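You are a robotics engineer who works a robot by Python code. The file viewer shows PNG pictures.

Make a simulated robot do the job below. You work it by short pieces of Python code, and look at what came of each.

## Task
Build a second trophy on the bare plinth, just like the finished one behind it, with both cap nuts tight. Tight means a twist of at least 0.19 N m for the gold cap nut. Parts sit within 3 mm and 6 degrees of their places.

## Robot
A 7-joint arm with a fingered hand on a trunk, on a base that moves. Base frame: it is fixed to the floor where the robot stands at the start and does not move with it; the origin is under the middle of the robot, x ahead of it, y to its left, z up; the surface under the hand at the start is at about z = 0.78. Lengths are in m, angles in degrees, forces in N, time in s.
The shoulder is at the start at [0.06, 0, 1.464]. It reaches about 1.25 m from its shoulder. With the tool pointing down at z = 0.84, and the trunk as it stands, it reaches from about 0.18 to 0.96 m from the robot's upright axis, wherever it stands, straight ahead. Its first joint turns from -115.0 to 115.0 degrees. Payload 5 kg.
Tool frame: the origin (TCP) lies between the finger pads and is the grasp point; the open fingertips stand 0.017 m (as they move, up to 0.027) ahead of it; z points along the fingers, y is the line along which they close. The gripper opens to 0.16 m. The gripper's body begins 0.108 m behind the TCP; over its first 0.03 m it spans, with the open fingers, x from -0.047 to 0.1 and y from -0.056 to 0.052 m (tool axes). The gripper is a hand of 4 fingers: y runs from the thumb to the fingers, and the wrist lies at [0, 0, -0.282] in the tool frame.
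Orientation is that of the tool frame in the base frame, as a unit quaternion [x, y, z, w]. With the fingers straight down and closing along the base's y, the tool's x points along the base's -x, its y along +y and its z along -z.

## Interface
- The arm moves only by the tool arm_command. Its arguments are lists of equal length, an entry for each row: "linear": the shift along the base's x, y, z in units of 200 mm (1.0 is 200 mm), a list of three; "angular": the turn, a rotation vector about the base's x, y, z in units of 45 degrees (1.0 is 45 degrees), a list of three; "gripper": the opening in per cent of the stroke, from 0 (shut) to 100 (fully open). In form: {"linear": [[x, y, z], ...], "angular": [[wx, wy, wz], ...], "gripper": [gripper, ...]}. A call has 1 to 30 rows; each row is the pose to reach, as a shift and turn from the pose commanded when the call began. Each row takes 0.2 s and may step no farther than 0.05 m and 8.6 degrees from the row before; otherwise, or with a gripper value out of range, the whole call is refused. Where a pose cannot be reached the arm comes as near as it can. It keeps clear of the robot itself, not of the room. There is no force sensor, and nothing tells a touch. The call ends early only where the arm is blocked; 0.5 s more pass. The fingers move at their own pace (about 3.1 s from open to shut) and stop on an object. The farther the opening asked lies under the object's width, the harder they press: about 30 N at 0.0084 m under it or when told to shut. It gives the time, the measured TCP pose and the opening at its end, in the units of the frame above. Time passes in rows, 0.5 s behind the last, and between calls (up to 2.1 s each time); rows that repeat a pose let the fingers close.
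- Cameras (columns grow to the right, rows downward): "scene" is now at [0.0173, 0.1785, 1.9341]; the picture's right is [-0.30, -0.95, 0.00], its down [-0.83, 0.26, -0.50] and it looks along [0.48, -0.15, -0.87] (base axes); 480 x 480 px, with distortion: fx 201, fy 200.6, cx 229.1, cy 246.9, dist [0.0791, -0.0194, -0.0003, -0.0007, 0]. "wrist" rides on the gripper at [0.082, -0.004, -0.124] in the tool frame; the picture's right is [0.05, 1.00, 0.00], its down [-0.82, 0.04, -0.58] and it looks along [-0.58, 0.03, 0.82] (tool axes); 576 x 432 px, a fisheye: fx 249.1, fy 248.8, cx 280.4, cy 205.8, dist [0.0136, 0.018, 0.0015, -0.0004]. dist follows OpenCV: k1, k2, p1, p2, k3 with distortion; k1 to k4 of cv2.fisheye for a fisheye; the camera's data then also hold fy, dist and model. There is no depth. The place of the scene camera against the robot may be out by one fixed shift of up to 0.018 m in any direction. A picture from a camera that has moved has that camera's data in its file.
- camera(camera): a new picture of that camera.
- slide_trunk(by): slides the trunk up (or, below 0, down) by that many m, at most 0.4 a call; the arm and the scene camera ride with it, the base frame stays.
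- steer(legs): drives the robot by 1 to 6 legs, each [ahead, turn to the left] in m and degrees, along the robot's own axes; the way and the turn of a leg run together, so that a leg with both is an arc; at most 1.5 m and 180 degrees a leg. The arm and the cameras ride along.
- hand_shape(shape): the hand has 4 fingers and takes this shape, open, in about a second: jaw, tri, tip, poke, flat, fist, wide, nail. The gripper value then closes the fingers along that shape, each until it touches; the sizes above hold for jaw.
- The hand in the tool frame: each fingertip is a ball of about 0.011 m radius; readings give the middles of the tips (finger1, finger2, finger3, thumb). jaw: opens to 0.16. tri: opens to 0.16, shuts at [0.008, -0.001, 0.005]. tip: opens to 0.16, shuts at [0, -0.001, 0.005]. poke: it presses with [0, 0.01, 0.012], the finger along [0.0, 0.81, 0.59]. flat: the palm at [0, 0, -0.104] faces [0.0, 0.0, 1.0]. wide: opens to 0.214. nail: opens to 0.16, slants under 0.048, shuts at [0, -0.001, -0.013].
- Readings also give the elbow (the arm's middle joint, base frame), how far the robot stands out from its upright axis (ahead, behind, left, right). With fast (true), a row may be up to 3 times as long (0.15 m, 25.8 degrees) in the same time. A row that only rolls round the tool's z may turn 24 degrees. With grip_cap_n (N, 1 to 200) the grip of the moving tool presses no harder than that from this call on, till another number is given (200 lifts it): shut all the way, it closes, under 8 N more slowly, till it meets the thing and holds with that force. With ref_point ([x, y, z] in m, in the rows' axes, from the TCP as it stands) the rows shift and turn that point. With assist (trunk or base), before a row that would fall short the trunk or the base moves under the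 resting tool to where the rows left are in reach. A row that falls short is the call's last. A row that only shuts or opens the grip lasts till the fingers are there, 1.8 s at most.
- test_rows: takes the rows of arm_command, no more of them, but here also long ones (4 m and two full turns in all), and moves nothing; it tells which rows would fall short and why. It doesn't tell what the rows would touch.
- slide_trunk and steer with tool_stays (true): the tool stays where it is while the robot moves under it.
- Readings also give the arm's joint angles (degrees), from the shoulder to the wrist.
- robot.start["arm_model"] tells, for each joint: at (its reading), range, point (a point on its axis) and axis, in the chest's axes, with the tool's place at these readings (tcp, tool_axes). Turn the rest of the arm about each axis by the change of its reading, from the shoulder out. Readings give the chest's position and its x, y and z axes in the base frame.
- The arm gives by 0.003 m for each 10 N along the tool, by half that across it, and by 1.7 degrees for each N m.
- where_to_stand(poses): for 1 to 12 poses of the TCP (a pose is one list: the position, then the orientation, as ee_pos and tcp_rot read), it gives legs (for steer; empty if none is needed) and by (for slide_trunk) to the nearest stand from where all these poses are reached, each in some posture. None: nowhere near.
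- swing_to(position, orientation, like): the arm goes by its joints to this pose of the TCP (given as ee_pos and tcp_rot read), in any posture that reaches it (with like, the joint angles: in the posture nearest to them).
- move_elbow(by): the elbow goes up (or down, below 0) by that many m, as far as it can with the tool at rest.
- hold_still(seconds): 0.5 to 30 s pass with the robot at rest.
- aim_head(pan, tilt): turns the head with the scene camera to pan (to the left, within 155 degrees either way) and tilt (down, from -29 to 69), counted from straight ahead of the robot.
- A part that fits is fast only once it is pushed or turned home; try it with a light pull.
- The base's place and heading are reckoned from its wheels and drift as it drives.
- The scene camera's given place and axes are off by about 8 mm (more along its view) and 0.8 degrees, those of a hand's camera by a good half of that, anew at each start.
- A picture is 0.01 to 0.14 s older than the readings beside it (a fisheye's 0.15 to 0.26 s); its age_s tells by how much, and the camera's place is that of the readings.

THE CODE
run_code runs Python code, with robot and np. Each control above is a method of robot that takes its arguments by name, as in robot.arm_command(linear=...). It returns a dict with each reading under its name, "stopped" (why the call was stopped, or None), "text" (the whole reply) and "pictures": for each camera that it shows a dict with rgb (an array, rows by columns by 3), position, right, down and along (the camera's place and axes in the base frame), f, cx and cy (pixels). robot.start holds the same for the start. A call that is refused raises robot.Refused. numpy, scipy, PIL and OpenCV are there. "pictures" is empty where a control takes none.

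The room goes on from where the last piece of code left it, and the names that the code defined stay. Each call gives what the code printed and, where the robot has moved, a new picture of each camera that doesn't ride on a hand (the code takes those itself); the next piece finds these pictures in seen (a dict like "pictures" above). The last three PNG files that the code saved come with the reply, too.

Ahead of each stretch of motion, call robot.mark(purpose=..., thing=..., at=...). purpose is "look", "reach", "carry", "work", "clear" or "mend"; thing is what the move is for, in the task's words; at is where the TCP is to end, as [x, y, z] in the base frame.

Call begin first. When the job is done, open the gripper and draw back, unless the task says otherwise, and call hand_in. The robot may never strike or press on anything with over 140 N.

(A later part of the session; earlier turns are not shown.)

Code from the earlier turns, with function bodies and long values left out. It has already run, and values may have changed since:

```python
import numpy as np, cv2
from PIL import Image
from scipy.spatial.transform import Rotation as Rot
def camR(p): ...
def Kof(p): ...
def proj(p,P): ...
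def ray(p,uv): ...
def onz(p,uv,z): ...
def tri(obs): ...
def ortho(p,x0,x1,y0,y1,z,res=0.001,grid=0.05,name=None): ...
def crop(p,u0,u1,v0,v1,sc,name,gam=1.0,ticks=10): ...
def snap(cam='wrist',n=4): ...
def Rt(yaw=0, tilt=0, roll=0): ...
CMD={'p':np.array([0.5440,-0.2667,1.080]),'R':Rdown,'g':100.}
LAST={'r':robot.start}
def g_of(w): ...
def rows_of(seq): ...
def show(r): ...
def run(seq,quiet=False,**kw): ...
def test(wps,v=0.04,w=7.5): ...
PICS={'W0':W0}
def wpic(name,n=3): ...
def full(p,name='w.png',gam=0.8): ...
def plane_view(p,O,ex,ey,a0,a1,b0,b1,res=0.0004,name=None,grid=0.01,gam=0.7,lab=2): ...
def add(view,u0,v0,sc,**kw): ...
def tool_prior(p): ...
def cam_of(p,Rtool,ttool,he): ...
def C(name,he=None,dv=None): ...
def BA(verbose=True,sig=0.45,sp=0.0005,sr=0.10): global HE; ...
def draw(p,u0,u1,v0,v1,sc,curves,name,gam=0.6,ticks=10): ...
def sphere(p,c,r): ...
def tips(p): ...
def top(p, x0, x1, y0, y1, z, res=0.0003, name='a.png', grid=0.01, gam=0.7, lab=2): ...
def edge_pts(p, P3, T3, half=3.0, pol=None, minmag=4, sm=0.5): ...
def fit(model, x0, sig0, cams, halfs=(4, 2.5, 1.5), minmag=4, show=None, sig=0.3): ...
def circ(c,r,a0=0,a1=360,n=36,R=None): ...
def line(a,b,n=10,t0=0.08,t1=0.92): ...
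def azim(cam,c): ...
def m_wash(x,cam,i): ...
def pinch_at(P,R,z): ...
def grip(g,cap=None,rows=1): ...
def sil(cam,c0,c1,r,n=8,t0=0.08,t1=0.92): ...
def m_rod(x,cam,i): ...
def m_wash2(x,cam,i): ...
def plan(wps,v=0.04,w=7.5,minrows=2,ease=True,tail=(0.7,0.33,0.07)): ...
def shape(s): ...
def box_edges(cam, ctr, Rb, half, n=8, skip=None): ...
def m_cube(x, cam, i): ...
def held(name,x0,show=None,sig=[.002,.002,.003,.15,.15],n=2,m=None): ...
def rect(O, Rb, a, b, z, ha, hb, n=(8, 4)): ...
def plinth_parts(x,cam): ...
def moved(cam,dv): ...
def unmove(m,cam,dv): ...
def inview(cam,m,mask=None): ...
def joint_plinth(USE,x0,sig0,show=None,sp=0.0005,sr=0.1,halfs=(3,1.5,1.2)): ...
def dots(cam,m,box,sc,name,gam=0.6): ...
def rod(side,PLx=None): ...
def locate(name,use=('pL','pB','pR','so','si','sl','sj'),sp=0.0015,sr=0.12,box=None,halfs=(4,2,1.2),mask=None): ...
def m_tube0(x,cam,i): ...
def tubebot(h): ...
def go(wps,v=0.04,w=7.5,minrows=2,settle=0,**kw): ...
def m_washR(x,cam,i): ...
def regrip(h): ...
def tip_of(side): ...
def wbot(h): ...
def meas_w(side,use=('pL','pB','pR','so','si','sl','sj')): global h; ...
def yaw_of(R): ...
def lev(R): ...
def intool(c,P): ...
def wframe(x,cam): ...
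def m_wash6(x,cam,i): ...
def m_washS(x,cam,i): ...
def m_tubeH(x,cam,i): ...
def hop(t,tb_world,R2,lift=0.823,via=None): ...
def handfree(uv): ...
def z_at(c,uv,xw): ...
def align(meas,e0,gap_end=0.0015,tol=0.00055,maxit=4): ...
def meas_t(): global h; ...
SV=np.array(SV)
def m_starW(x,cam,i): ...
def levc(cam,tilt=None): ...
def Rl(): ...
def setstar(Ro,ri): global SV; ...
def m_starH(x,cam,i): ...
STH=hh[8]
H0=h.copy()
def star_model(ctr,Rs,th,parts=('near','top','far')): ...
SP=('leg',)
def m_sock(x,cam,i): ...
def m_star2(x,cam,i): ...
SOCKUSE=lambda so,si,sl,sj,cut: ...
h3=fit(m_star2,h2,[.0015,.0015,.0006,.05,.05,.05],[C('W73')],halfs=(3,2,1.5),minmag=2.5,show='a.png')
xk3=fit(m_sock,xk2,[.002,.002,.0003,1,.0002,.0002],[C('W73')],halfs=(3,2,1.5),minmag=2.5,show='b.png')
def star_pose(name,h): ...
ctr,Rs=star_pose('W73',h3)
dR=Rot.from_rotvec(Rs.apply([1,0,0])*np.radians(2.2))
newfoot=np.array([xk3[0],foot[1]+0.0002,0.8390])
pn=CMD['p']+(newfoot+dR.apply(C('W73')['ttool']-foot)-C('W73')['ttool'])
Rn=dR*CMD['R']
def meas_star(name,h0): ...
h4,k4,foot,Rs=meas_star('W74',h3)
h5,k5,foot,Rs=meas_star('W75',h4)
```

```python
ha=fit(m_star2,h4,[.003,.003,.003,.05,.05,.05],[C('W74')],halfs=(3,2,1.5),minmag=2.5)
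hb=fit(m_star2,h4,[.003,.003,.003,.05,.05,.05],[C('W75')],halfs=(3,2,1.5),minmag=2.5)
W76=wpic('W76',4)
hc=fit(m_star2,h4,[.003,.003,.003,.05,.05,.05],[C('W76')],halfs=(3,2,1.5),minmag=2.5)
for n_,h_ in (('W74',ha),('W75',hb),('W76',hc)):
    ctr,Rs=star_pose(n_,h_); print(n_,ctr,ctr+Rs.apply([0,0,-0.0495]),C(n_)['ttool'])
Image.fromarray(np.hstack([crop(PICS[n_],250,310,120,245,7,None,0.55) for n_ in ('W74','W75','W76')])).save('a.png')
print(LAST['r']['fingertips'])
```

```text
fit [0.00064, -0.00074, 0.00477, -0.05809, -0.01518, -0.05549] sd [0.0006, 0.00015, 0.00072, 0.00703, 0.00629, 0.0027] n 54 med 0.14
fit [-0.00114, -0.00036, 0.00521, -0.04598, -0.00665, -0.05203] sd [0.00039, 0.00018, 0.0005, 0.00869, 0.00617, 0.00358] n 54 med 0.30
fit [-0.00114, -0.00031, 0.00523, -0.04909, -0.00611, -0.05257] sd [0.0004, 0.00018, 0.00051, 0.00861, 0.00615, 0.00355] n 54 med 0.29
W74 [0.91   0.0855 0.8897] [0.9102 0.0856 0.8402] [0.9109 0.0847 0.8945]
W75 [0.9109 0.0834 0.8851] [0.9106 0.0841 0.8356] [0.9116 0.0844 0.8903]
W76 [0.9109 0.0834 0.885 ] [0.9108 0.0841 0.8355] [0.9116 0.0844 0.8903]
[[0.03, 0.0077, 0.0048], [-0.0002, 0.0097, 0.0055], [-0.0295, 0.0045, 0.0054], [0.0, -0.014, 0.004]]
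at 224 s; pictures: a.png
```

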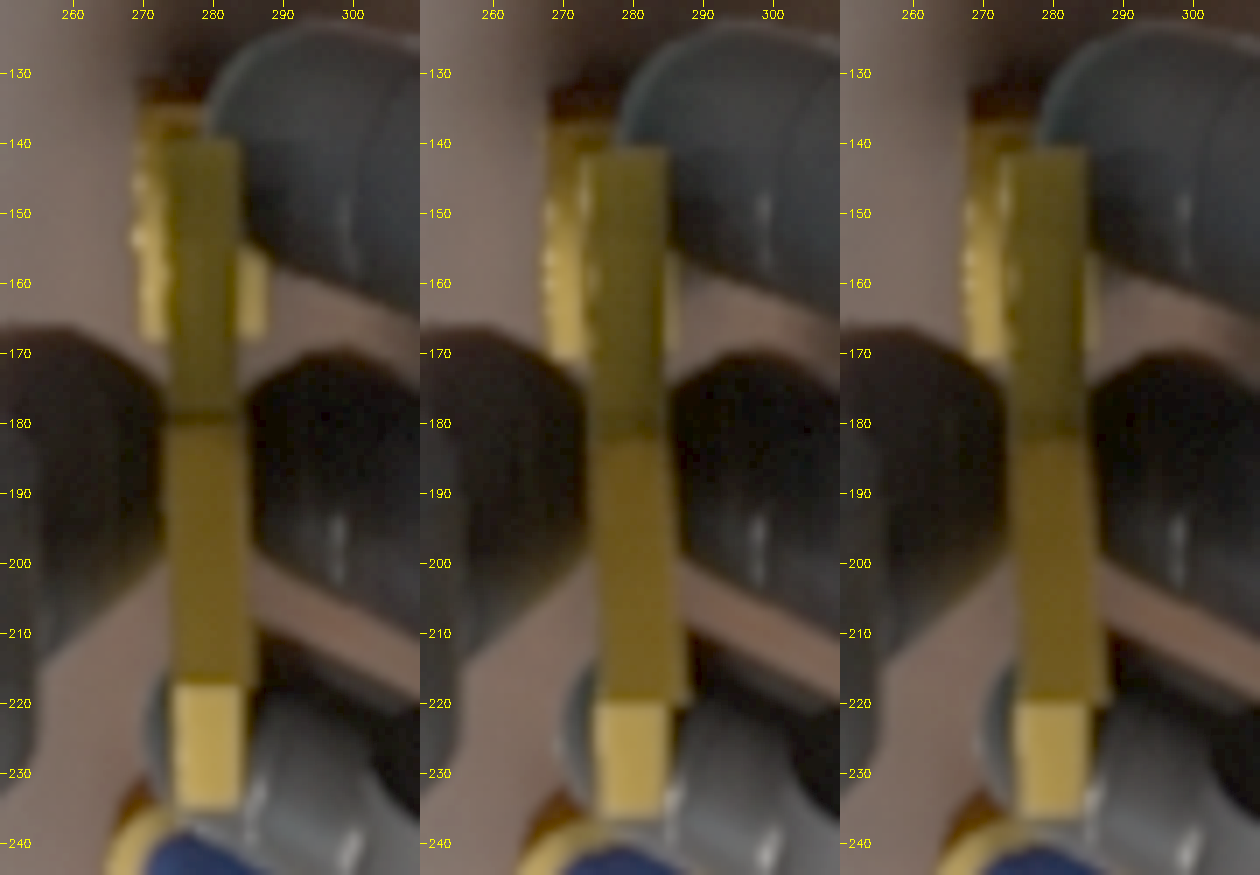

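```python
def prof(name,u0,u1,v0,v1,ch=None):
    im=PICS[name]['rgb'][v0:v1,u0:u1].astype(float); return im.mean(1)
for n_ in ('W73','W74','W75','W76'):
    out=[]
    for (u0,u1,v0,v1) in ((280,283,134,146),(276,283,174,188),(277,283,212,225),(277,283,230,242)):
        p_=prof(n_,u0,u1,v0,v1); y_=p_[:,0]-p_[:,2]*0.8
        g_=np.abs(np.diff(y_)); k_=np.argmax(g_); w_=g_[max(0,k_-2):k_+3]**2; out.append(v0+0.5+(np.arange(max(0,k_-2),max(0,k_-2)+len(w_))*w_).sum()/w_.sum())
    print(n_,np.round(out,2))
def vpx(h,name='W74'):
    ctr,Rs=star_pose(name,h); return np.array([proj(C(name),(ctr+Rs.apply([SV[k,0],0,SV[k,1]]))[None])[0,1] for k in (2,1,0,8)])
v0_=vpx(h4); print(v0_)
for i,dd in ((0,.001),(2,.001),(4,.01)):
    hh_=h4.copy(); hh_[i]+=dd; c0_,R0_=star_pose('W74',h4); c1_,R1_=star_pose('W74',hh_); print(i,vpx(hh_)-v0_, (c1_+R1_.apply([0,0,-.0495])-c0_-R0_.apply([0,0,-.0495]))*1000)
for n_ in ('W74','W76'):
    print(np.round(prof(n_,276,283,174,188)[:,0]))
```

```text
W73 [139.41 180.91 217.73 234.9 ]
W74 [139.43 180.81 217.73 234.86]
W75 [140.63 182.81 220.23 235.93]
W76 [140.61 182.81 220.21 235.94]
[138.4345 180.4276 217.6164 234.9664]
0 [-1.7514 -1.5084 -1.5213 -1.0885] [0.1285 0.9916 0.0168]
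2 [-0.6475 -0.8657 -1.202  -0.9924] [-0.0517  0.0236 -0.9984]
4 [ 0.4068  0.2574  0.5431 -0.212 ] [0.0498 0.4921 0.0028]
[33. 33. 33. 32. 27. 23. 27. 37. 42. 46. 48. 49. 50. 51.]
[32. 31. 30. 30. 28. 26. 25. 26. 29. 36. 41. 44. 45. 46.]
at 224 s; pictures: none, as the robot has not moved
```

```python
h_=hc.copy(); h_[2]=0.0036; h_[0]=0.0003
hd=fit(m_star2,h_,[.003,.003,.0001,.05,.05,.05],[C('W76')],halfs=(3,2,1.5),minmag=2.5,show='a.png')
ctr,Rs=star_pose('W76',hd); print(ctr,ctr+Rs.apply([0,0,-0.0495]),Rs.as_euler('ZYX',degrees=True))
kd=fit(m_sock,xk3,[.002,.002,.0003,1,.0002,.0002],[C('W76')],halfs=(3,2,1.5),minmag=2.5)
print(SP,H0)
Image.fromarray(np.hstack([crop(PICS[n_],250,310,110,245,7,None,0.55) for n_ in ('W68','W71')])).save('b.png')
```

```text
fit [0.00026, -0.0006, 0.00361, -0.04439, -0.00216, -0.05542] sd [0.00021, 0.00016, 0.0001, 0.00857, 0.00617, 0.00353] n 53 med 0.43
[0.9109 0.0848 0.8867] [0.9106 0.0857 0.8372] [85.8281 -0.9585  0.4373]
fit [0.91006, 0.08433, 0.83734, -3.81118, 0.00325, 0.01058] sd [0.00012, 0.00024, 0.00029, 0.25876, 0.00016, 0.0002] n 58 med 0.22
('leg',) [-0.0001 -0.001   0.0055 -0.0028 -0.0148 -0.0457]
at 224 s; pictures: a.png, b.png
```

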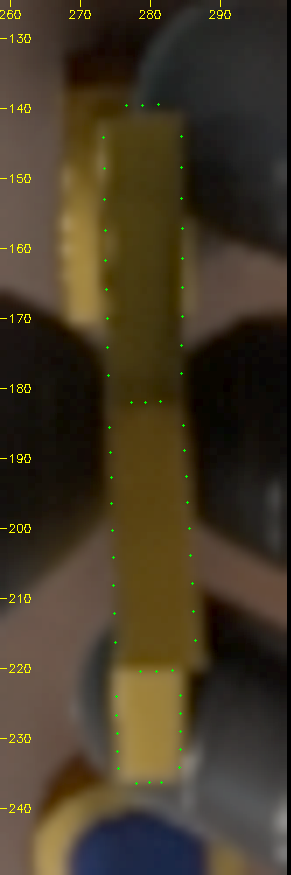

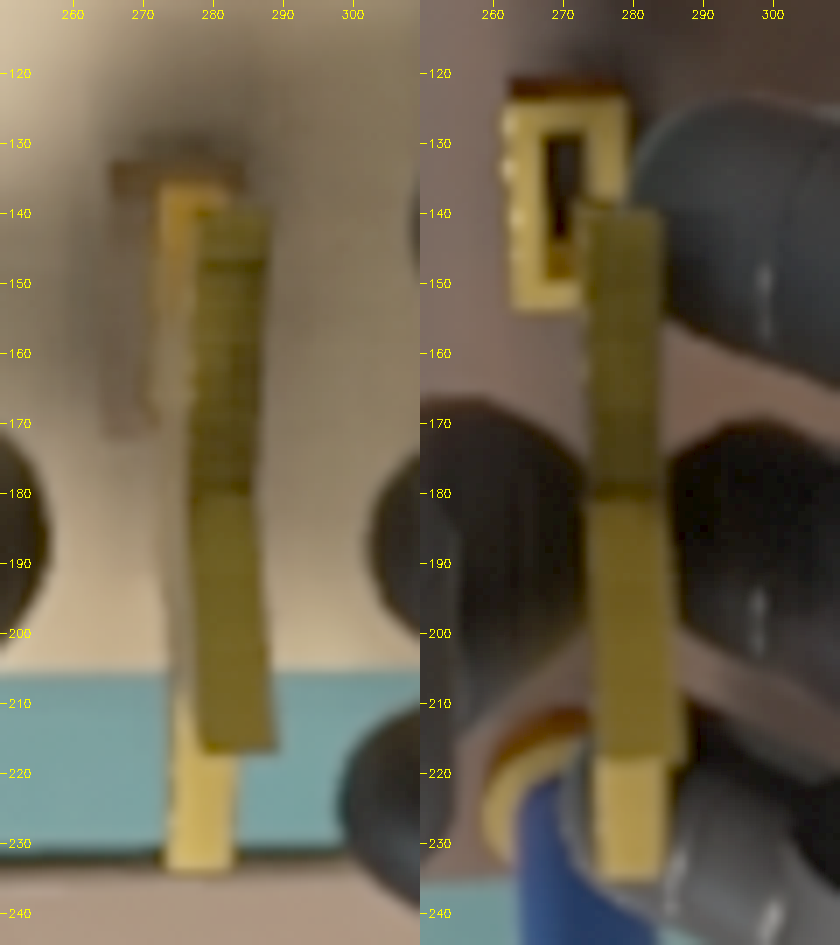

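```python
robot.mark(purpose='mend',thing='star',at=[0.9105,0.0835,0.893])
foot=ctr+Rs.apply([0,0,-0.0495])
dR=Rot.from_rotvec(Rs.apply([0,1,0])*np.radians(0.7))
print((dR*Rs).as_euler('ZYX',degrees=True))
d_=np.array([-0.0003,-0.0012,0])+dR.apply(C('W76')['ttool']-foot)-(C('W76')['ttool']-foot); print(d_)
p1=CMD['p']+[0,0,0.0045]
go([(p1,None),(p1+d_,dR*CMD['R'])],v=0.003,w=1.5,settle=1)
wpic('W77',4)
he=fit(m_star2,hd,[.003,.003,.0001,.05,.05,.05],[C('W77')],halfs=(3,2,1.5),minmag=2.5,show='a.png')
hf=fit(m_star2,hd,[.003,.003,.003,.05,.05,.05],[C('W77')],halfs=(3,2,1.5),minmag=2.5)
ke=fit(m_sock,xk3,[.002,.002,.0003,1,.0002,.0002],[C('W77')],halfs=(3,2,1.5),minmag=2.5,show='b.png')
for h_ in (he,hf):
    ctr,Rs=star_pose('W77',h_); print(ctr,ctr+Rs.apply([0,0,-0.0495]),Rs.as_euler('ZYX',degrees=True))
print(C('W77')['ttool'])
```

```text
[85.8334 -0.2585  0.4373]
[-0.0003 -0.0006  0.    ]
t 225.1 pos [0.9107, 0.0835, 0.8922] err mm [-0.1 -0.6 -0.4] rot err [ 0.35 -0.09 -0.14] open 0.0005 stopped None q [-9.8, 83.9, -9.4, 52.8, 14.1, 43.3, 6.0]
fit [0.00046, -0.0008, 0.00361, -0.04092, 0.00251, -0.04972] sd [0.00017, 0.00017, 0.0001, 0.00901, 0.00768, 0.00374] n 53 med 0.37
fit [0.00206, -0.00109, 0.00144, -0.03726, 0.02228, -0.05259] sd [0.00127, 0.00027, 0.00172, 0.00964, 0.01737, 0.00381] n 49 med 0.28
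fit [0.90983, 0.08337, 0.83726, -3.71291, 0.00335, 0.01058] sd [0.00012, 0.00025, 0.00029, 0.26651, 0.00019, 0.0002] n 58 med 0.25
[0.9098 0.0843 0.8885] [0.9093 0.0849 0.839 ] [85.5144 -0.6784  0.7269]
[0.9099 0.0859 0.8907] [0.9092 0.0875 0.8412] [85.6393 -1.8208  0.9059]
[0.9108 0.0837 0.8921]
at 225 s; pictures: scene, a.png, b.png
```

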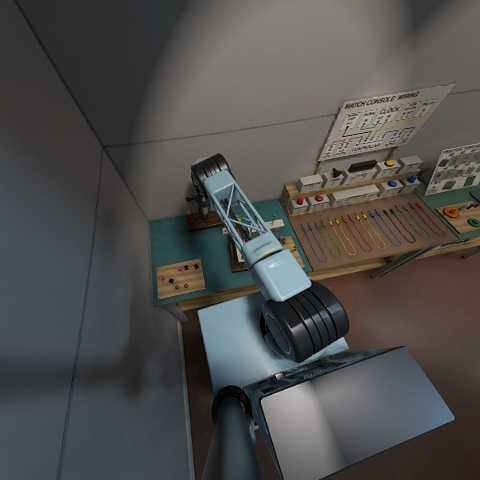

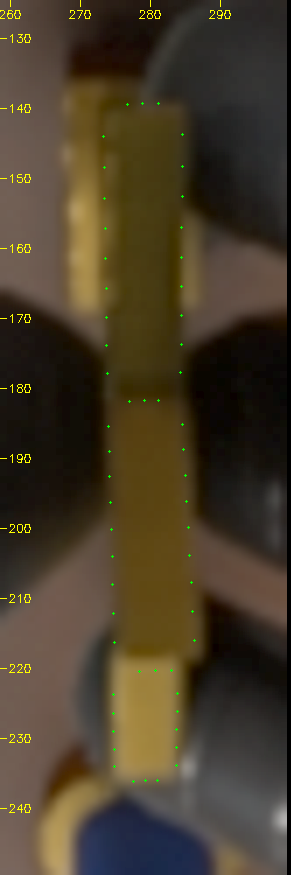

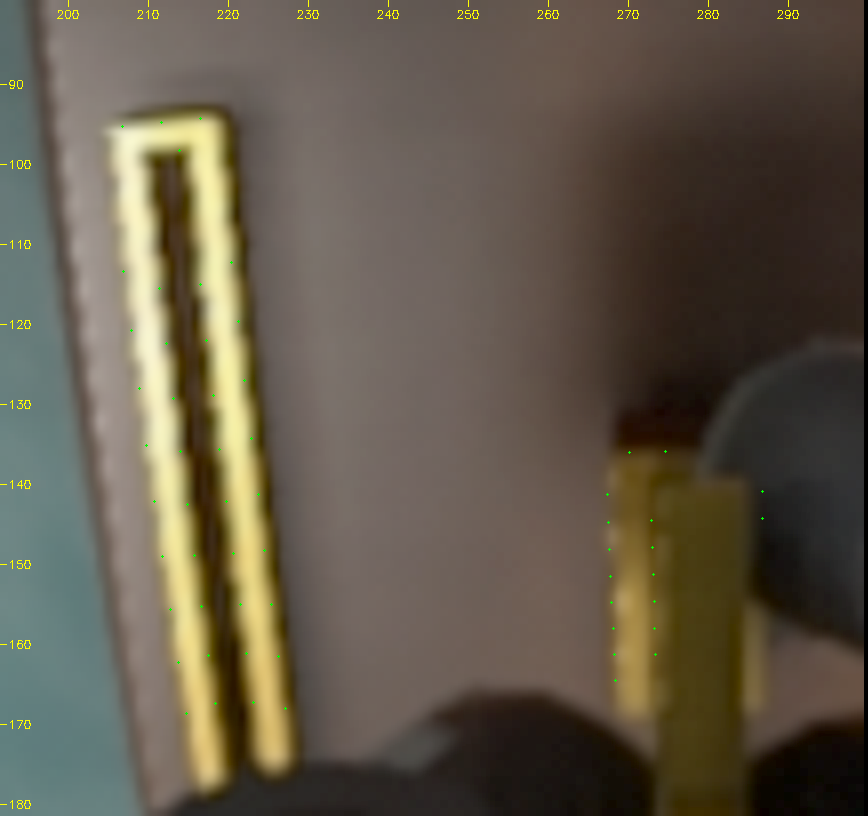

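```python
import io,contextlib
def quiet(f,*a,**k):
    with contextlib.redirect_stdout(io.StringIO()): return f(*a,**k)
def edges4(n_):
    out=[]
    for (u0,u1,v0,v1) in ((280,283,134,146),(276,283,174,188),(277,283,212,225),(277,283,230,242)):
        p_=prof(n_,u0,u1,v0,v1); y_=p_[:,0]-p_[:,2]*0.8
        g_=np.abs(np.diff(y_)); k_=np.argmax(g_); w_=g_[max(0,k_-2):k_+3]**2; out.append(v0+0.5+(np.arange(max(0,k_-2),max(0,k_-2)+len(w_))*w_).sum()/w_.sum())
    return np.round(out,2)
for n_,h_ in (('W73',h3),('W74',h4),('W76',h5),('W77',h4)):
    k_=quiet(fit,m_sock,xk3,[.002,.002,.0003,1,.0002,.0002],[C(n_)],halfs=(3,2,1.5),minmag=2.5)
    for zz_ in (0.006,0.0045):
        g_=h_.copy(); g_[2]=zz_; g_[0]=h_[0]+(h_[2]-zz_)*0.65
        g_=quiet(fit,m_star2,g_,[.003,.003,.0001,.05,.05,.05],[C(n_)],halfs=(3,2,1.5),minmag=2.5)
        ctr,Rs=star_pose(n_,g_); print(n_,zz_,'foot-sock',np.round((ctr+Rs.apply([0,0,-0.0495])-k_[:3])*1000,2),np.round(Rs.as_euler('ZYX',degrees=True),2),edges4(n_))
Image.fromarray(np.hstack([crop(PICS[n_],250,310,120,245,7,None,0.55) for n_ in ('W74','W76','W77')])).save('a.png')
```

```text
W73 0.006 foot-sock [ 2.17 -0.54  2.75] [85.89 -0.08 -2.2 ] [139.41 180.91 217.73 234.9 ]
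W73 0.0045 foot-sock [2.18 0.92 4.29] [85.92 -0.24 -2.19] [139.41 180.91 217.73 234.9 ]
W74 0.006 foot-sock [-0.39 -0.35  1.78] [85.81 -0.04 -0.31] [139.43 180.81 217.73 234.86]
W74 0.0045 foot-sock [-0.39  1.08  3.3 ] [85.82 -0.22 -0.23] [139.43 180.81 217.73 234.86]
W76 0.006 foot-sock [ 0.69 -0.93 -2.56] [85.66 -0.59  0.18] [140.61 182.81 220.21 235.94]
W76 0.0045 foot-sock [ 0.66  0.52 -1.06] [85.71 -1.04  0.28] [140.61 182.81 220.21 235.94]
W77 0.006 foot-sock [-2.04 -1.22 -0.61] [86.07  0.68  1.7 ] [139.29 181.86 218.75 235.77]
W77 0.0045 foot-sock [-2.    0.17  0.9 ] [86.04  0.49  1.77] [139.29 181.86 218.75 235.77]
at 225 s; pictures: a.png
```

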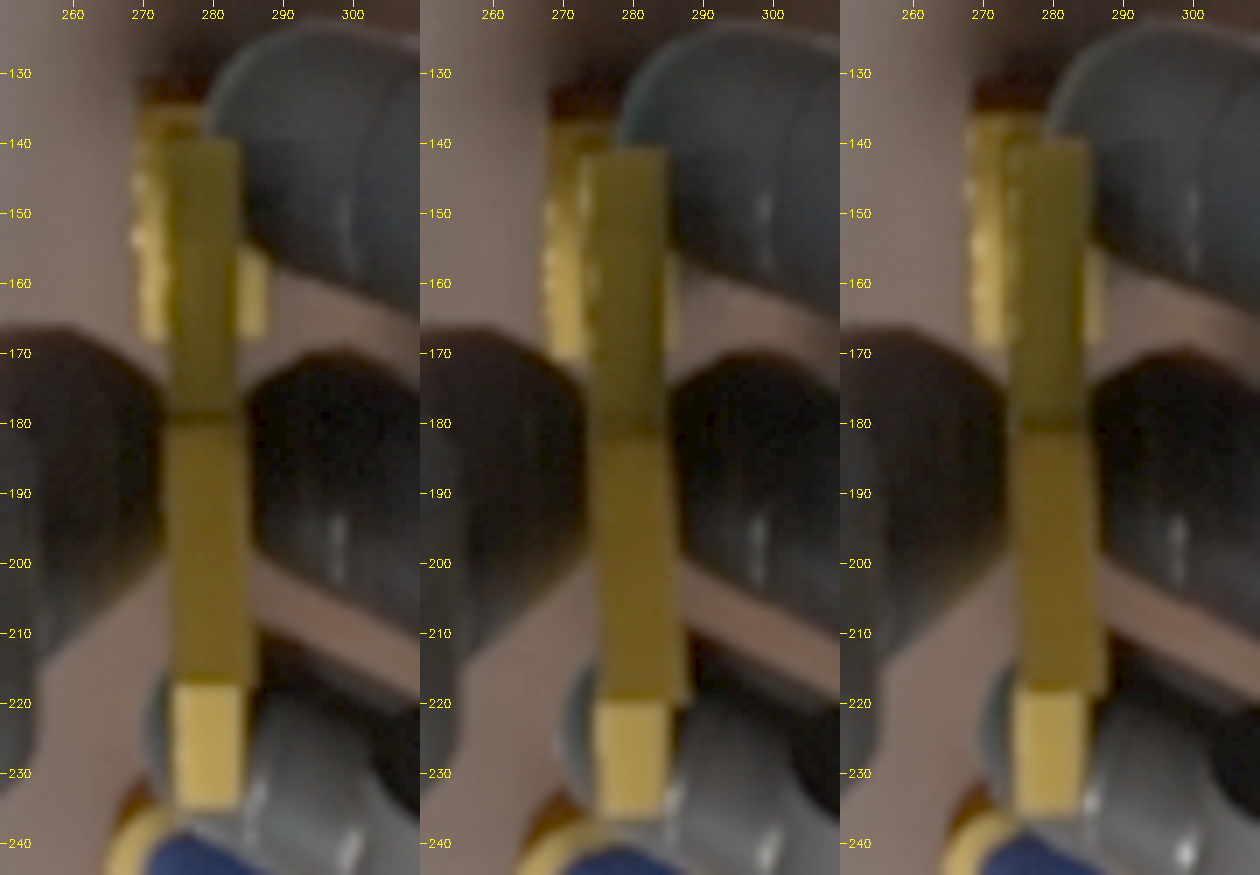

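```python
W78=wpic('W78',10)
def zoom(n_,u0,u1,v0,v1,sc=14,lo=5,hi=150):
    im=PICS[n_]['rgb'][v0:v1,u0:u1].astype(float); im=np.clip((im-lo)/(hi-lo),0,1)**0.6*255
    return crop({'rgb':np.pad(im.astype(np.uint8),((v0,0),(u0,0),(0,0)))},u0,u1,v0,v1,sc,None,1.0,ticks=5)
Image.fromarray(np.hstack([zoom(n_,262,292,126,176) for n_ in ('W74','W76','W78')])).save('a.png')
np.set_printoptions(linewidth=220)
for n_ in ('W73','W74','W76','W78'):
    print(n_)
    for v0,v1 in ((136,139),(140,144),(146,152),(156,162),(164,168),(171,175)):
        print(v0,np.round(PICS[n_]['rgb'][v0:v1,264:291,0].astype(float).mean(0)).astype(int))
```

```text
W73
136 [42 43 47 48 49 48 47 46 44 39 31 27 26 26 27 31 24 16 13 13 14 14 15 15 16 16 18]
140 [51 54 58 56 55 49 33 17 22 36 37 35 36 36 36 36 36 35 34 28 16 10  9 10 11 11 12]
146 [62 79 94 87 82 75 49 22 24 42 38 34 33 34 34 34 34 34 33 28 14  6  4  4  5  5  7]
156 [ 63  81 103 118 121 114  87  54  38  38  35  32  32  34  34  34  34  34  32  31  32  36  38  39  38  36  34]
164 [ 58  63  84 111 114 111 109 106  92  62  37  29  30  33  34  33  33  32  31  32  42  50  53  54  54  56  57]
171 [ 6  7  7  8 12 18 26 35 42 40 27 22 22 24 25 25 26 25 26 30 39 44 40 35 30 23 18]
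W74
136 [56 55 54 52 51 48 47 48 48 44 40 39 40 40 38 37 27 19 15 15 16 16 17 17 19 19 20]
140 [62 62 60 60 62 67 67 61 54 44 39 37 36 38 39 39 39 39 38 31 18 11 10 11 12 12 13]
146 [66 66 64 63 66 81 92 93 84 62 42 35 35 36 37 36 36 36 35 30 16  7  5  5  5  6  8]
156 [ 71  69  68  66  65  76 112 136 128  97  63  47  45  44  42  40  38  38  36  44  68  83  82  65  41  31  30]
164 [ 69  70  69  69  68  75 104 125 118  83  51  40  40  40  40  38  37  36  34  48  79  99 100  82  60  54  56]
171 [ 7  8  8 10 14 20 29 40 48 49 40 34 34 34 35 34 34 32 31 32 41 44 41 36 30 23 18]
W76
136 [46 45 44 42 30 23 23 24 24 23 22 22 20 19 20 20 15 11 10 10 11 12 14 14 15 16 17]
140 [53 52 53 53 46 43 43 40 38 40 37 35 36 36 37 34 32 32 30 28 25 17 12 12 12 12 12]
146 [60 59 58 62 73 71 66 64 68 75 56 41 38 38 38 36 36 35 33 30 25 13  6  6  6  6  6]
156 [ 62  62  63  82 118 125 123 116  97  68  60  50  41  39  39  37  36  34  32  29  31  41  36  25  21  22  21]
164 [ 62  64  64  72  94 119 128 126 110  72  48  39  37  37  36  34  34  32  29  26  35  59  62  54  52  52  52]
171 [ 6  7  8  9 14 24 32 41 49 51 44 38 36 35 34 32 31 28 25 23 26 37 40 34 29 22 18]
W78
136 [58 56 55 55 56 54 53 53 53 48 39 34 32 31 30 32 31 25 19 16 16 17 17 18 18 19 19]
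140 [64 63 62 64 70 69 67 65 58 47 48 46 42 43 44 45 44 42 40 39 36 26 16 13 13 13 13]
146 [69 68 67 71 84 90 92 91 80 61 59 51 41 40 40 38 38 37 35 34 32 23 12  6  6  6  7]
156 [ 70  69  68  66  80 120 140 139 123  89  71  54  42  40  40  39  37  36  34  32  38  58  60  48  34  31  32]
164 [ 70  70  70  67  77 111 133 138 122  85  68  53  42  40  40  39  38  36  34  31  44  76  82  69  58  58  58]
171 [ 8  8  8 10 14 20 30 42 52 55 41 36 39 39 39 37 36 34 31 29 30 38 41 36 31 24 19]
at 225 s; pictures: a.png
```

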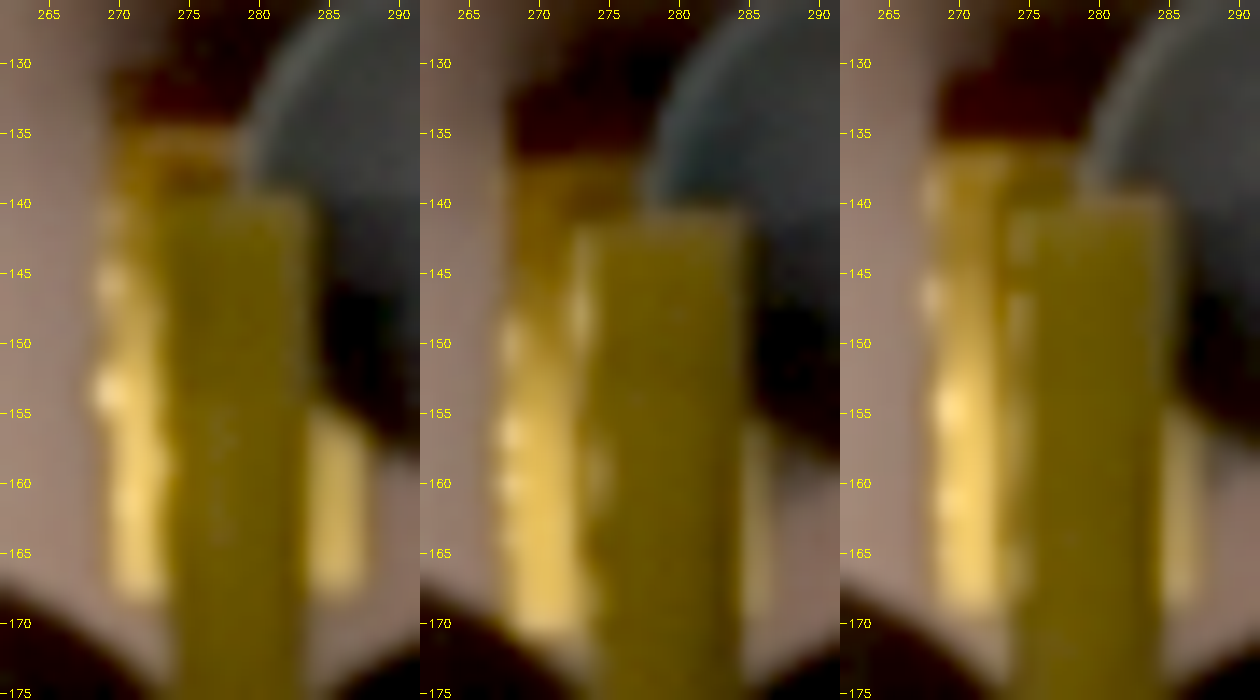

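```python
dR=Rot.from_rotvec(Rs.apply([1,0,0])*np.radians(-1.0))
print(dR.apply([0,0,-0.055])-[0,0,-0.055])
go([(CMD['p']+[0,0.0002,0.0003],dR*CMD['R'])],v=0.003,w=1.5,settle=1)
def rimview(n_):
    wpic(n_,8)
    Image.fromarray(np.hstack([zoom(m_,262,292,126,176) for m_ in ('W78',n_)])).save('a.png')
    for v0,v1 in ((136,139),(140,144),(146,152),(156,162),(164,168)):
        print(v0,np.round(PICS[n_]['rgb'][v0:v1,264:291,0].astype(float).mean(0)).astype(int))
    k_=quiet(fit,m_sock,xk3,[.002,.002,.0003,1,.0002,.0002],[C(n_)],halfs=(3,2,1.5),minmag=2.5)
    for zz_ in (0.0055,0.0043):
        g_=h4.copy(); g_[2]=zz_; g_[0]=h4[0]+(h4[2]-zz_)*0.65-0.0005
        g_=quiet(fit,m_star2,g_,[.003,.003,.0001,.05,.05,.05],[C(n_)],halfs=(3,2,1.5),minmag=2.5)
        ctr,Rs=star_pose(n_,g_); print(n_,zz_,'foot-sock',np.round((ctr+Rs.apply([0,0,-0.0495])-k_[:3])*1000,2),np.round(Rs.as_euler('ZYX',degrees=True),2),edges4(n_))
rimview('W79')
```

```text
[ 0.001  -0.0001  0.    ]
t 225.8 pos [0.9103, 0.0834, 0.8926] err mm [-0.5 -0.9 -0.3] rot err [ 0.05  0.12 -0.16] open 0.0005 stopped None q [-10.1, 83.2, -9.6, 54.4, 14.1, 41.4, 6.0]
136 [53 53 51 51 53 54 55 55 53 49 45 43 42 40 38 37 32 24 17 15 15 15 15 16 17 17 18]
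140 [60 59 58 60 66 65 62 60 54 44 42 41 40 42 44 44 43 41 41 40 36 26 16 12 12 11 12]
146 [66 65 64 69 83 88 90 88 78 60 56 47 39 38 38 38 36 36 35 34 31 22 11  6  6  6  6]
156 [ 69  68  66  65  79 116 132 131 116  85  70  54  42  40  40  38  38  37  34  32  35  44  40  34  35  36  36]
164 [ 67  67  67  66  76 107 125 128 114  81  68  53  42  41  41  40  38  36  34  31  40  64  65  56  56  57  57]
W79 0.0055 foot-sock [-1.57 -1.5   0.47] [85.97  0.82  0.73] [139.31 181.79 218.75 235.81]
W79 0.0043 foot-sock [-0.32 -0.06  1.66] [85.5   0.03 -0.18] [139.31 181.79 218.75 235.81]
at 226 s; pictures: scene, a.png
```

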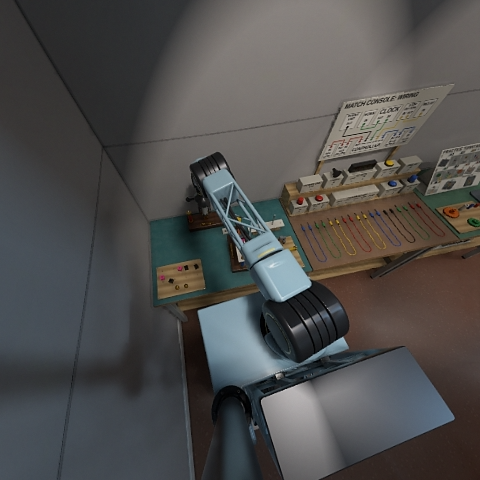

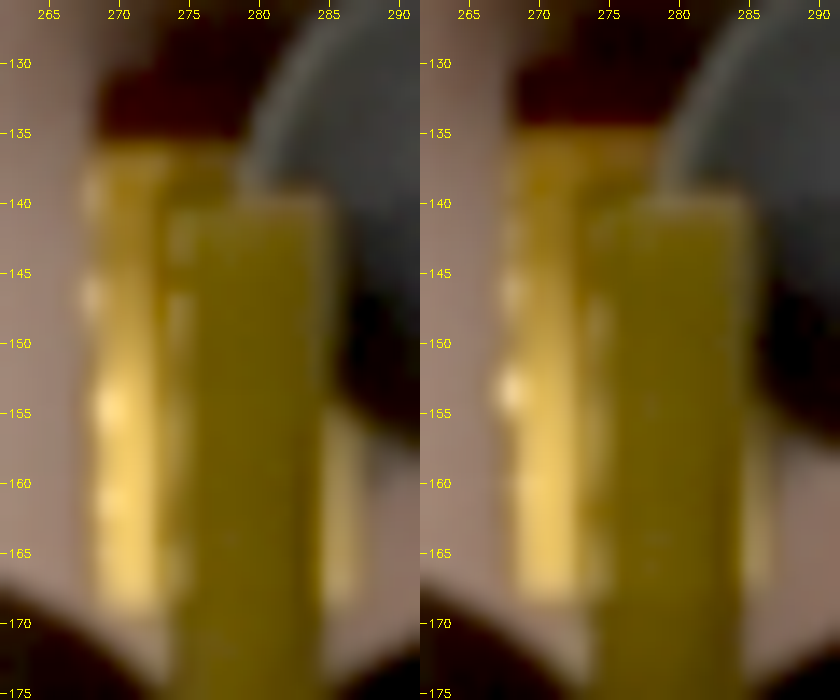

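```python
def m_star3(x,cam,i):
    Lc=levc(cam); Rs=Lc*Rot.from_rotvec([x[3],x[4],x[5]])*Rot.from_euler('x',180,degrees=True); ctr=cam['ttool']+Lc.apply(x[:3])
    V=lambda k,s: ctr+Rs.apply([SV[k,0],s*STH/2,SV[k,1]])
    cross=lambda k: line(V(k,1),V(k,-1),3,.3,.7)
    side=lambda k,l,n,t0=.1,t1=.9,ss=(1,-1):[line(V(k,s),V(l,s),n,t0,t1) for s in ss]
    return [cross(1),cross(0),cross(8),cross(2)]+side(1,2,12,.03,.95,ss=(-1,))+side(0,1,12,.03,.95,ss=(-1,))+side(8,9,6,.05,.45)
for n_ in ('W73','W74','W76','W78','W79'):
    k_=quiet(fit,m_sock,xk3,[.002,.002,.0003,1,.0002,.0002],[C(n_)],halfs=(3,2,1.5),minmag=2.5)
    g_=h4.copy(); g_[2]=0.0049-(0.0006 if n_>'W75' else 0)-(0.0007 if n_=='W76' else 0); g_[0]=0.0003; g_[1]+=0.0003*(n_>'W75')
    g_=fit(m_star3,g_,[.003,.003,.0001,.05,.05,.05],[C(n_)],halfs=(3,2,1.5),minmag=2.0,show='b.png')
    ctr,Rs=star_pose(n_,g_); print(n_,'foot-sock',np.round((ctr+Rs.apply([0,0,-0.0495])-k_[:3])*1000,2),np.round(Rs.as_euler('ZYX',degrees=True),2),PICS[n_]['r']['fingertips'])
```

```text
fit [0.00042, -0.00088, 0.00491, -0.03937, -0.01562, -0.05492] sd [0.00021, 0.00014, 0.0001, 0.0076, 0.00642, 0.00294] n 48 med 0.18
W73 foot-sock [1.53 0.53 3.85] [85.8  -0.22 -1.51] [[0.03, 0.0077, 0.0048], [-0.0002, 0.0097, 0.0055], [-0.0295, 0.0045, 0.0054], [0.0, -0.014, 0.004]]
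fit [0.00054, -0.00092, 0.0049, -0.0397, -0.01578, -0.05544] sd [0.00019, 0.00013, 0.0001, 0.00757, 0.00605, 0.00275] n 47 med 0.14
W74 foot-sock [-1.5   0.81  2.91] [85.82 -0.17  0.81] [[0.03, 0.0077, 0.0048], [-0.0002, 0.0097, 0.0055], [-0.0295, 0.0045, 0.0054], [0.0, -0.014, 0.004]]
fit [-2e-05, -0.00079, 0.00361, -0.01685, 0.01052, -0.05648] sd [0.00017, 0.00015, 0.0001, 0.0078, 0.00718, 0.0034] n 46 med 0.15
W76 foot-sock [-1.02  1.86 -0.08] [85.86 -1.73  1.99] [[0.03, 0.0077, 0.0048], [-0.0002, 0.0097, 0.0055], [-0.0295, 0.0045, 0.0054], [0.0, -0.014, 0.004]]
fit [-5e-05, -0.00075, 0.0043, -0.01815, -0.00634, -0.04185] sd [0.00017, 0.00016, 0.0001, 0.00884, 0.00687, 0.00333] n 45 med 0.23
W78 foot-sock [-1.79  0.75  1.08] [85.08 -0.18  2.05] [[0.03, 0.0077, 0.0048], [-0.0004, 0.0111, 0.0058], [-0.0295, 0.0045, 0.0054], [0.0, -0.014, 0.004]]
fit [-4e-05, -0.00079, 0.0043, -0.01753, -0.00723, -0.04319] sd [0.00017, 0.00015, 0.0001, 0.0088, 0.00675, 0.00329] n 46 med 0.21
W79 foot-sock [-1.54  0.03  1.67] [85.14  0.03  1.17] [[0.03, 0.0077, 0.0048], [-0.0004, 0.0111, 0.0058], [-0.0295, 0.0045, 0.0054], [0.0, -0.014, 0.004]]
at 226 s; pictures: b.png
```

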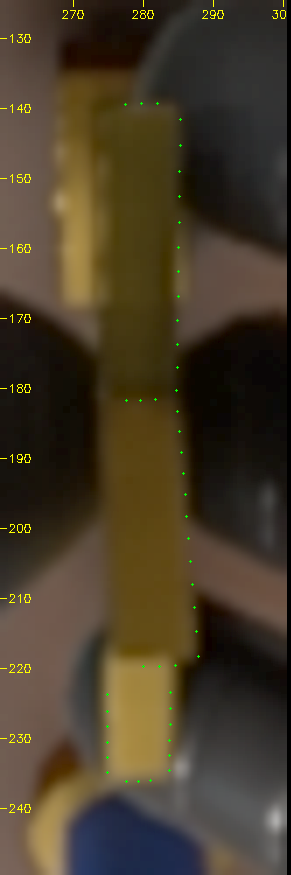

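```python
dR=Rot.from_rotvec(Rs.apply([1,0,0])*np.radians(-0.6))
go([(CMD['p']+[0.0008,-0.0001,0.0],dR*CMD['R'])],v=0.003,w=1.5,settle=1)
def st3(n_,z0=0.0043):
    k_=quiet(fit,m_sock,xk3,[.002,.002,.0003,1,.0002,.0002],[C(n_)],halfs=(3,2,1.5),minmag=2.5)
    g_=np.array([-5e-05, -0.00075, z0, -0.01815, -0.00634, -0.04185])
    g_=fit(m_star3,g_,[.003,.003,.0001,.05,.05,.05],[C(n_)],halfs=(3,2,1.5),minmag=2.0,show='b.png')
    ctr,Rs=star_pose(n_,g_); print(n_,'foot-sock',np.round((ctr+Rs.apply([0,0,-0.0495])-k_[:3])*1000,2),np.round(Rs.as_euler('ZYX',degrees=True),2),C(n_)['ttool'])
rimview('W80'); st3('W80')
```

```text
t 226.5 pos [0.9104, 0.0837, 0.8933] err mm [-1.2 -0.5  0.4] rot err [-0.18  0.17 -0.16] open 0.0005 stopped None q [-10.2, 83.0, -9.7, 54.9, 14.1, 40.7, 6.1]
136 [51 50 50 52 49 49 51 51 50 48 45 43 42 39 36 35 30 22 16 13 14 14 15 15 16 17 18]
140 [59 57 56 55 54 55 56 54 48 41 42 42 40 42 43 44 42 41 40 39 36 25 16 12 12 12 12]
146 [65 63 63 68 81 83 80 76 67 56 55 48 39 38 38 38 37 36 35 34 31 22 11  6  5  6  6]
156 [ 66  66  66  82 115 127 128 125 112  82  62  48  39  38  38  37  36  35  34  32  33  37  37  36  36  36  35]
164 [ 66  67  67  71  89 117 128 127 110  76  62  49  40  39  40  38  37  36  34  31  37  56  61  58  57  58  58]
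W80 0.0055 foot-sock [-2.14 -1.54  0.63] [86.07  0.98  1.05] [139.47 181.85 218.58 235.81]
W80 0.0043 foot-sock [-1.89 -0.37  1.83] [86.08  0.89  0.88] [139.47 181.85 218.58 235.81]
fit [-3e-05, -0.00078, 0.0043, -0.01697, -0.00449, -0.04236] sd [0.00017, 0.00015, 0.0001, 0.00885, 0.00762, 0.0033] n 46 med 0.21
W80 foot-sock [-1.17  0.1   1.81] [85.08  0.02  0.67] [0.9104 0.0841 0.8929]
at 227 s; pictures: scene, a.png, b.png
```

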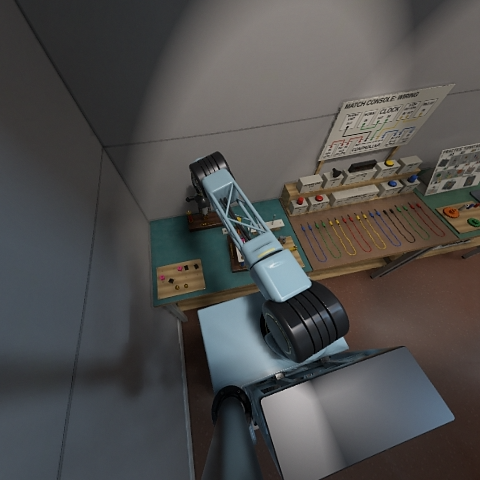

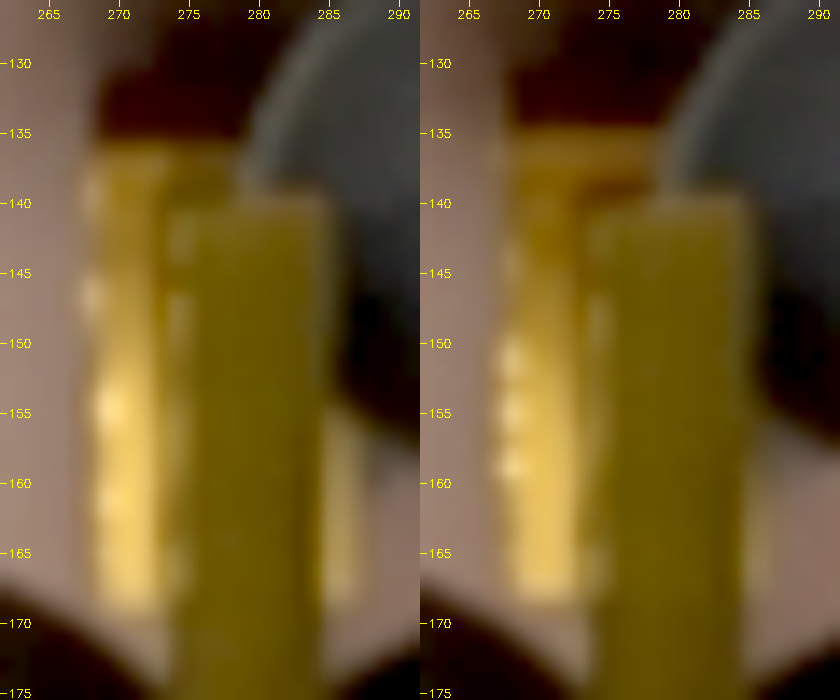

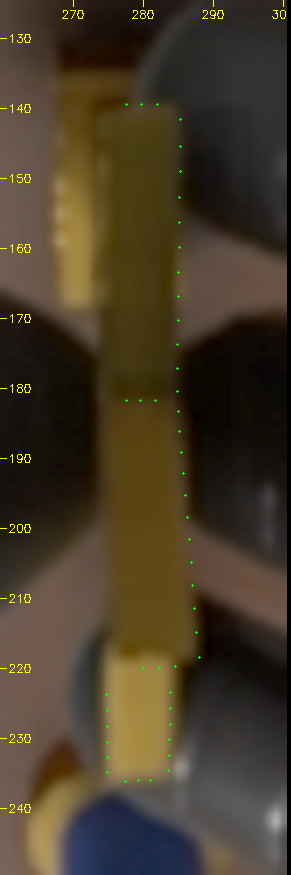

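```python
robot.mark(purpose='carry',thing='star',at=[0.9115,0.084,0.881])
go([(CMD['p']+[-0.0002,-0.0002,-0.006],None)],v=0.002,settle=1)
rimview('W81'); st3('W81')
```

```text
t 227.8 pos [0.9103, 0.0834, 0.8866] err mm [-1.1 -0.6 -0.3] rot err [-0.18  0.17 -0.16] open 0.0004 stopped None q [-10.2, 83.7, -9.7, 54.2, 14.0, 40.7, 6.2]
136 [37 34 30 27 28 29 31 32 33 33 30 28 28 27 27 27 26 21 15 13 13 14 15 15 16 17 18]
140 [49 55 63 64 64 65 64 62 56 47 42 40 40 40 41 40 39 38 38 37 33 22 12 10 10 11 12]
146 [60 60 60 59 54 53 52 45 40 49 50 43 37 37 37 36 36 36 35 34 31 20 10  6  6  7  7]
156 [ 64  67  86 110 113 111 104  78  48  53  56  46  38  37  38  37  36  35  34  32  31  31  27  23  24  24  26]
164 [ 63  65  74  96 123 130 127 107  79  66  64  51  40  40  40  39  38  36  34  31  33  44  52  55  56  57  57]
W81 0.0055 foot-sock [ 1.62 -2.39 -5.24] [85.33  2.02 -1.2 ] [139.2  181.46 217.59 236.04]
W81 0.0043 foot-sock [ 1.86 -0.5  -4.06] [85.44  0.59 -1.38] [139.2  181.46 217.59 236.04]
fit [-0.00018, -0.00068, 0.00431, -0.01802, -0.01461, -0.0498] sd [0.00017, 0.00016, 0.0001, 0.00803, 0.00687, 0.00371] n 44 med 0.20
W81 foot-sock [-0.09 -0.37 -4.07] [85.55  0.59  0.59] [0.9112 0.0837 0.887 ]
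at 228 s; pictures: scene, a.png, b.png
```

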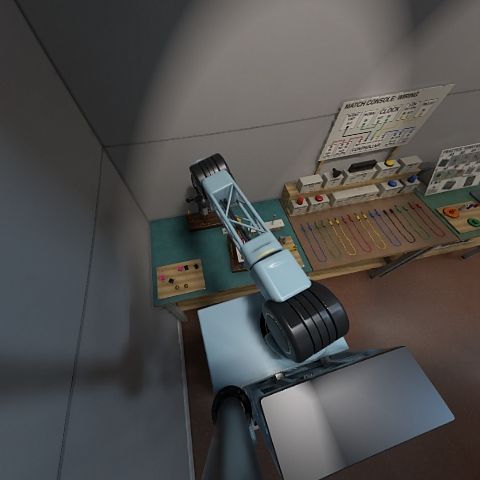

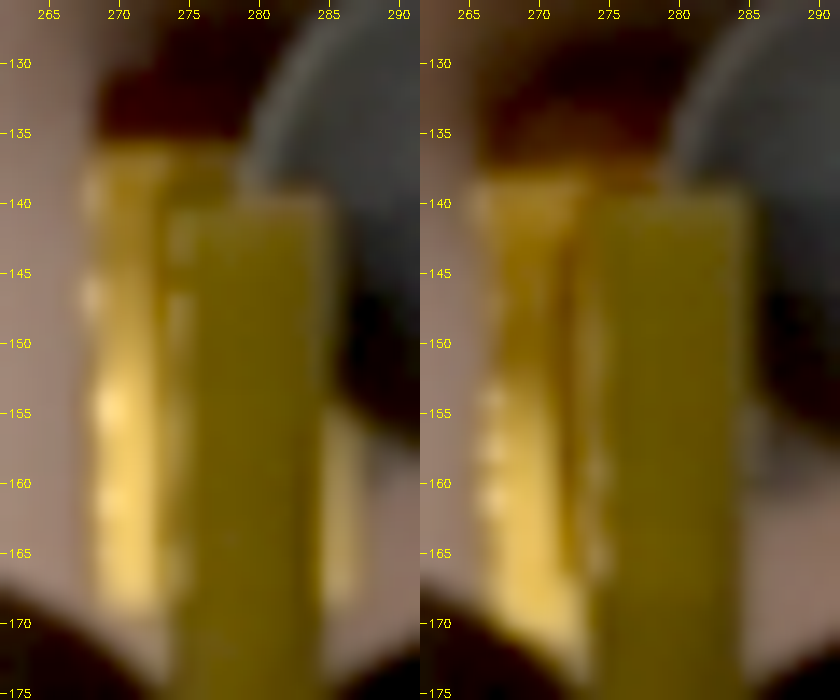

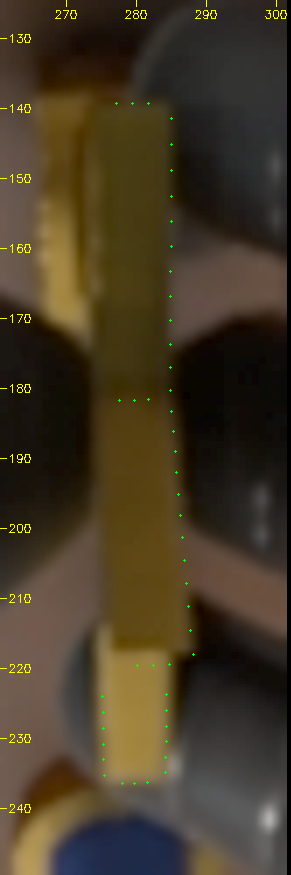

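```python
robot.mark(purpose='work',thing='star',at=[0.911,0.084,0.878])
go([(CMD['p']+[-0.0003,0.0001,-0.0105],None)],v=0.003,settle=1)
rimview('W82'); st3('W82')
```

```text
t 229.3 pos [0.9107, 0.0852, 0.878] err mm [-0.4  1.1  1.6] rot err [-0.1   0.08 -0.16] open 0.0008 stopped None q [-10.1, 84.8, -9.6, 53.3, 14.0, 40.5, 6.3]
136 [25 25 23 19 14 12 12 11 11 12 11 11 10  9 10 18 22 21 16 14 14 15 15 15 16 17 17]
140 [24 25 28 32 33 35 36 36 38 39 37 36 36 37 36 36 35 34 33 30 26 16 10 10 10 11 12]
146 [38 38 41 50 59 61 60 58 55 49 46 39 34 34 34 34 33 32 32 30 26 14  6  5  6  6  7]
156 [58 58 58 60 62 61 59 58 54 48 42 37 34 35 35 35 34 33 32 31 30 33 33 27 17 14 13]
164 [57 58 59 67 82 85 84 81 71 58 56 46 38 37 38 37 36 35 33 30 30 36 37 31 23 22 22]
W82 0.0055 foot-sock [ -0.13  -2.72 -15.28] [85.23  1.68 -0.68] [139.34 181.47 217.96 236.12]
W82 0.0043 foot-sock [  0.06  -1.03 -14.08] [85.4   0.72 -0.78] [139.34 181.47 217.96 236.12]
fit [-0.00012, -0.00074, 0.00431, -0.02006, -0.01815, -0.0493] sd [0.00017, 0.00017, 0.0001, 0.00972, 0.00755, 0.00359] n 40 med 0.22
W82 foot-sock [ -1.13  -0.94 -14.08] [85.49  0.72  0.46] [0.9106 0.0843 0.877 ]
at 229 s; pictures: scene, a.png, b.png
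```

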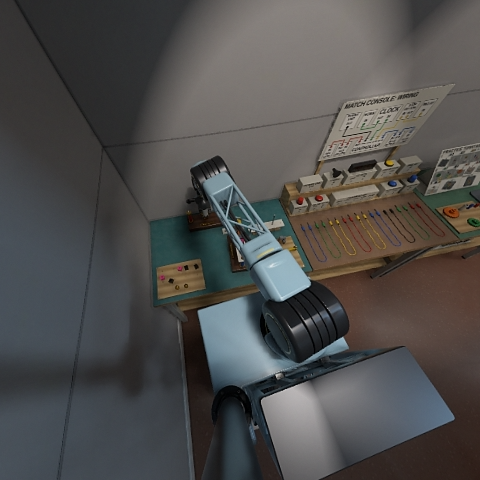

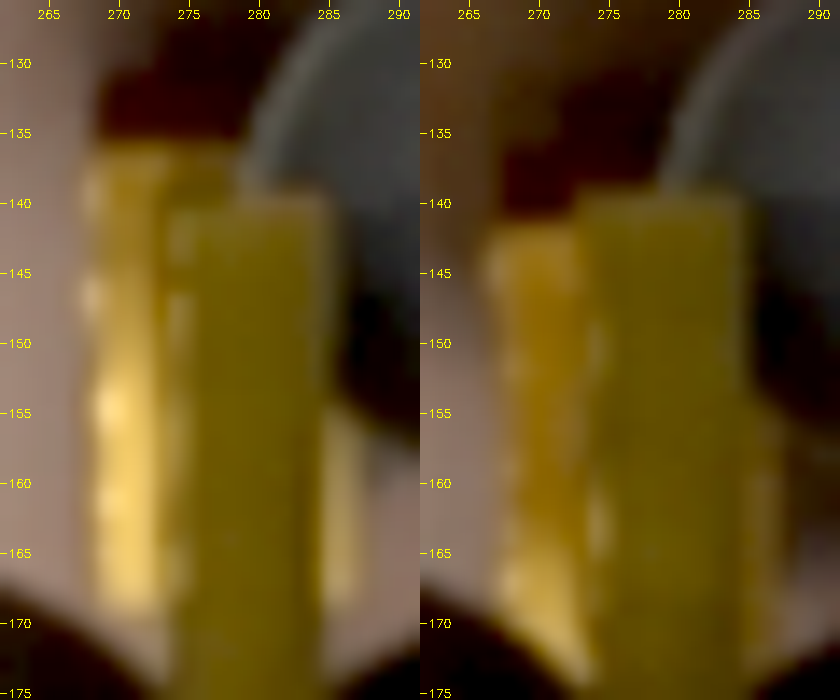

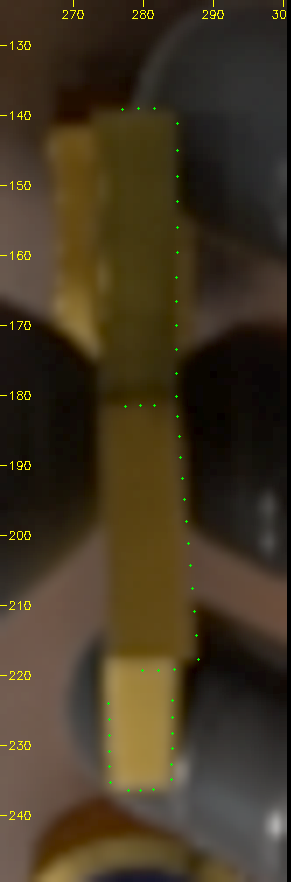

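```python
go([(CMD['p']+[0,0,-0.0035],None)],v=0.002,settle=1)
rimview('W83'); st3('W83')
```

```text
t 230.2 pos [0.9118, 0.0833, 0.8757] err mm [ 0.7 -0.8  2.8] rot err [-0.1   0.08 -0.16] open 0.0015 stopped None q [-10.1, 85.0, -9.6, 52.9, 14.0, 40.7, 6.3]
136 [24 22 17 14 14 13 12 12 11 12 12 11 11 11 15 26 25 20 15 14 14 14 15 16 16 17 17]
140 [22 23 24 27 29 31 33 34 33 37 50 46 36 34 35 36 34 32 30 30 28 22 16 12 12 12 13]
146 [34 40 49 58 62 63 61 60 57 53 61 52 40 37 37 37 36 34 33 32 31 24 13  7  6  6  7]
156 [57 57 57 57 58 58 56 51 47 56 66 56 44 42 41 39 37 34 32 31 31 29 22 15 14 14 14]
164 [56 59 68 80 81 82 78 67 58 57 50 47 45 41 40 39 38 34 32 30 29 28 25 22 22 23 23]
W83 0.0055 foot-sock [  1.81  -4.04 -17.42] [85.86  1.68 -1.01] [140.62 182.82 220.03 237.29]
W83 0.0043 foot-sock [  0.29  -2.62 -16.25] [85.88  1.15  0.46] [140.62 182.82 220.03 237.29]
fit [-0.00109, 2e-05, 0.0043, -0.01275, -0.02477, -0.05604] sd [0.00017, 0.00016, 0.0001, 0.00804, 0.00672, 0.00396] n 45 med 0.16
W83 foot-sock [ -0.13  -2.56 -16.24] [85.91  1.11  0.82] [0.9117 0.0835 0.8749]
at 230 s; pictures: scene, a.png, b.png
```

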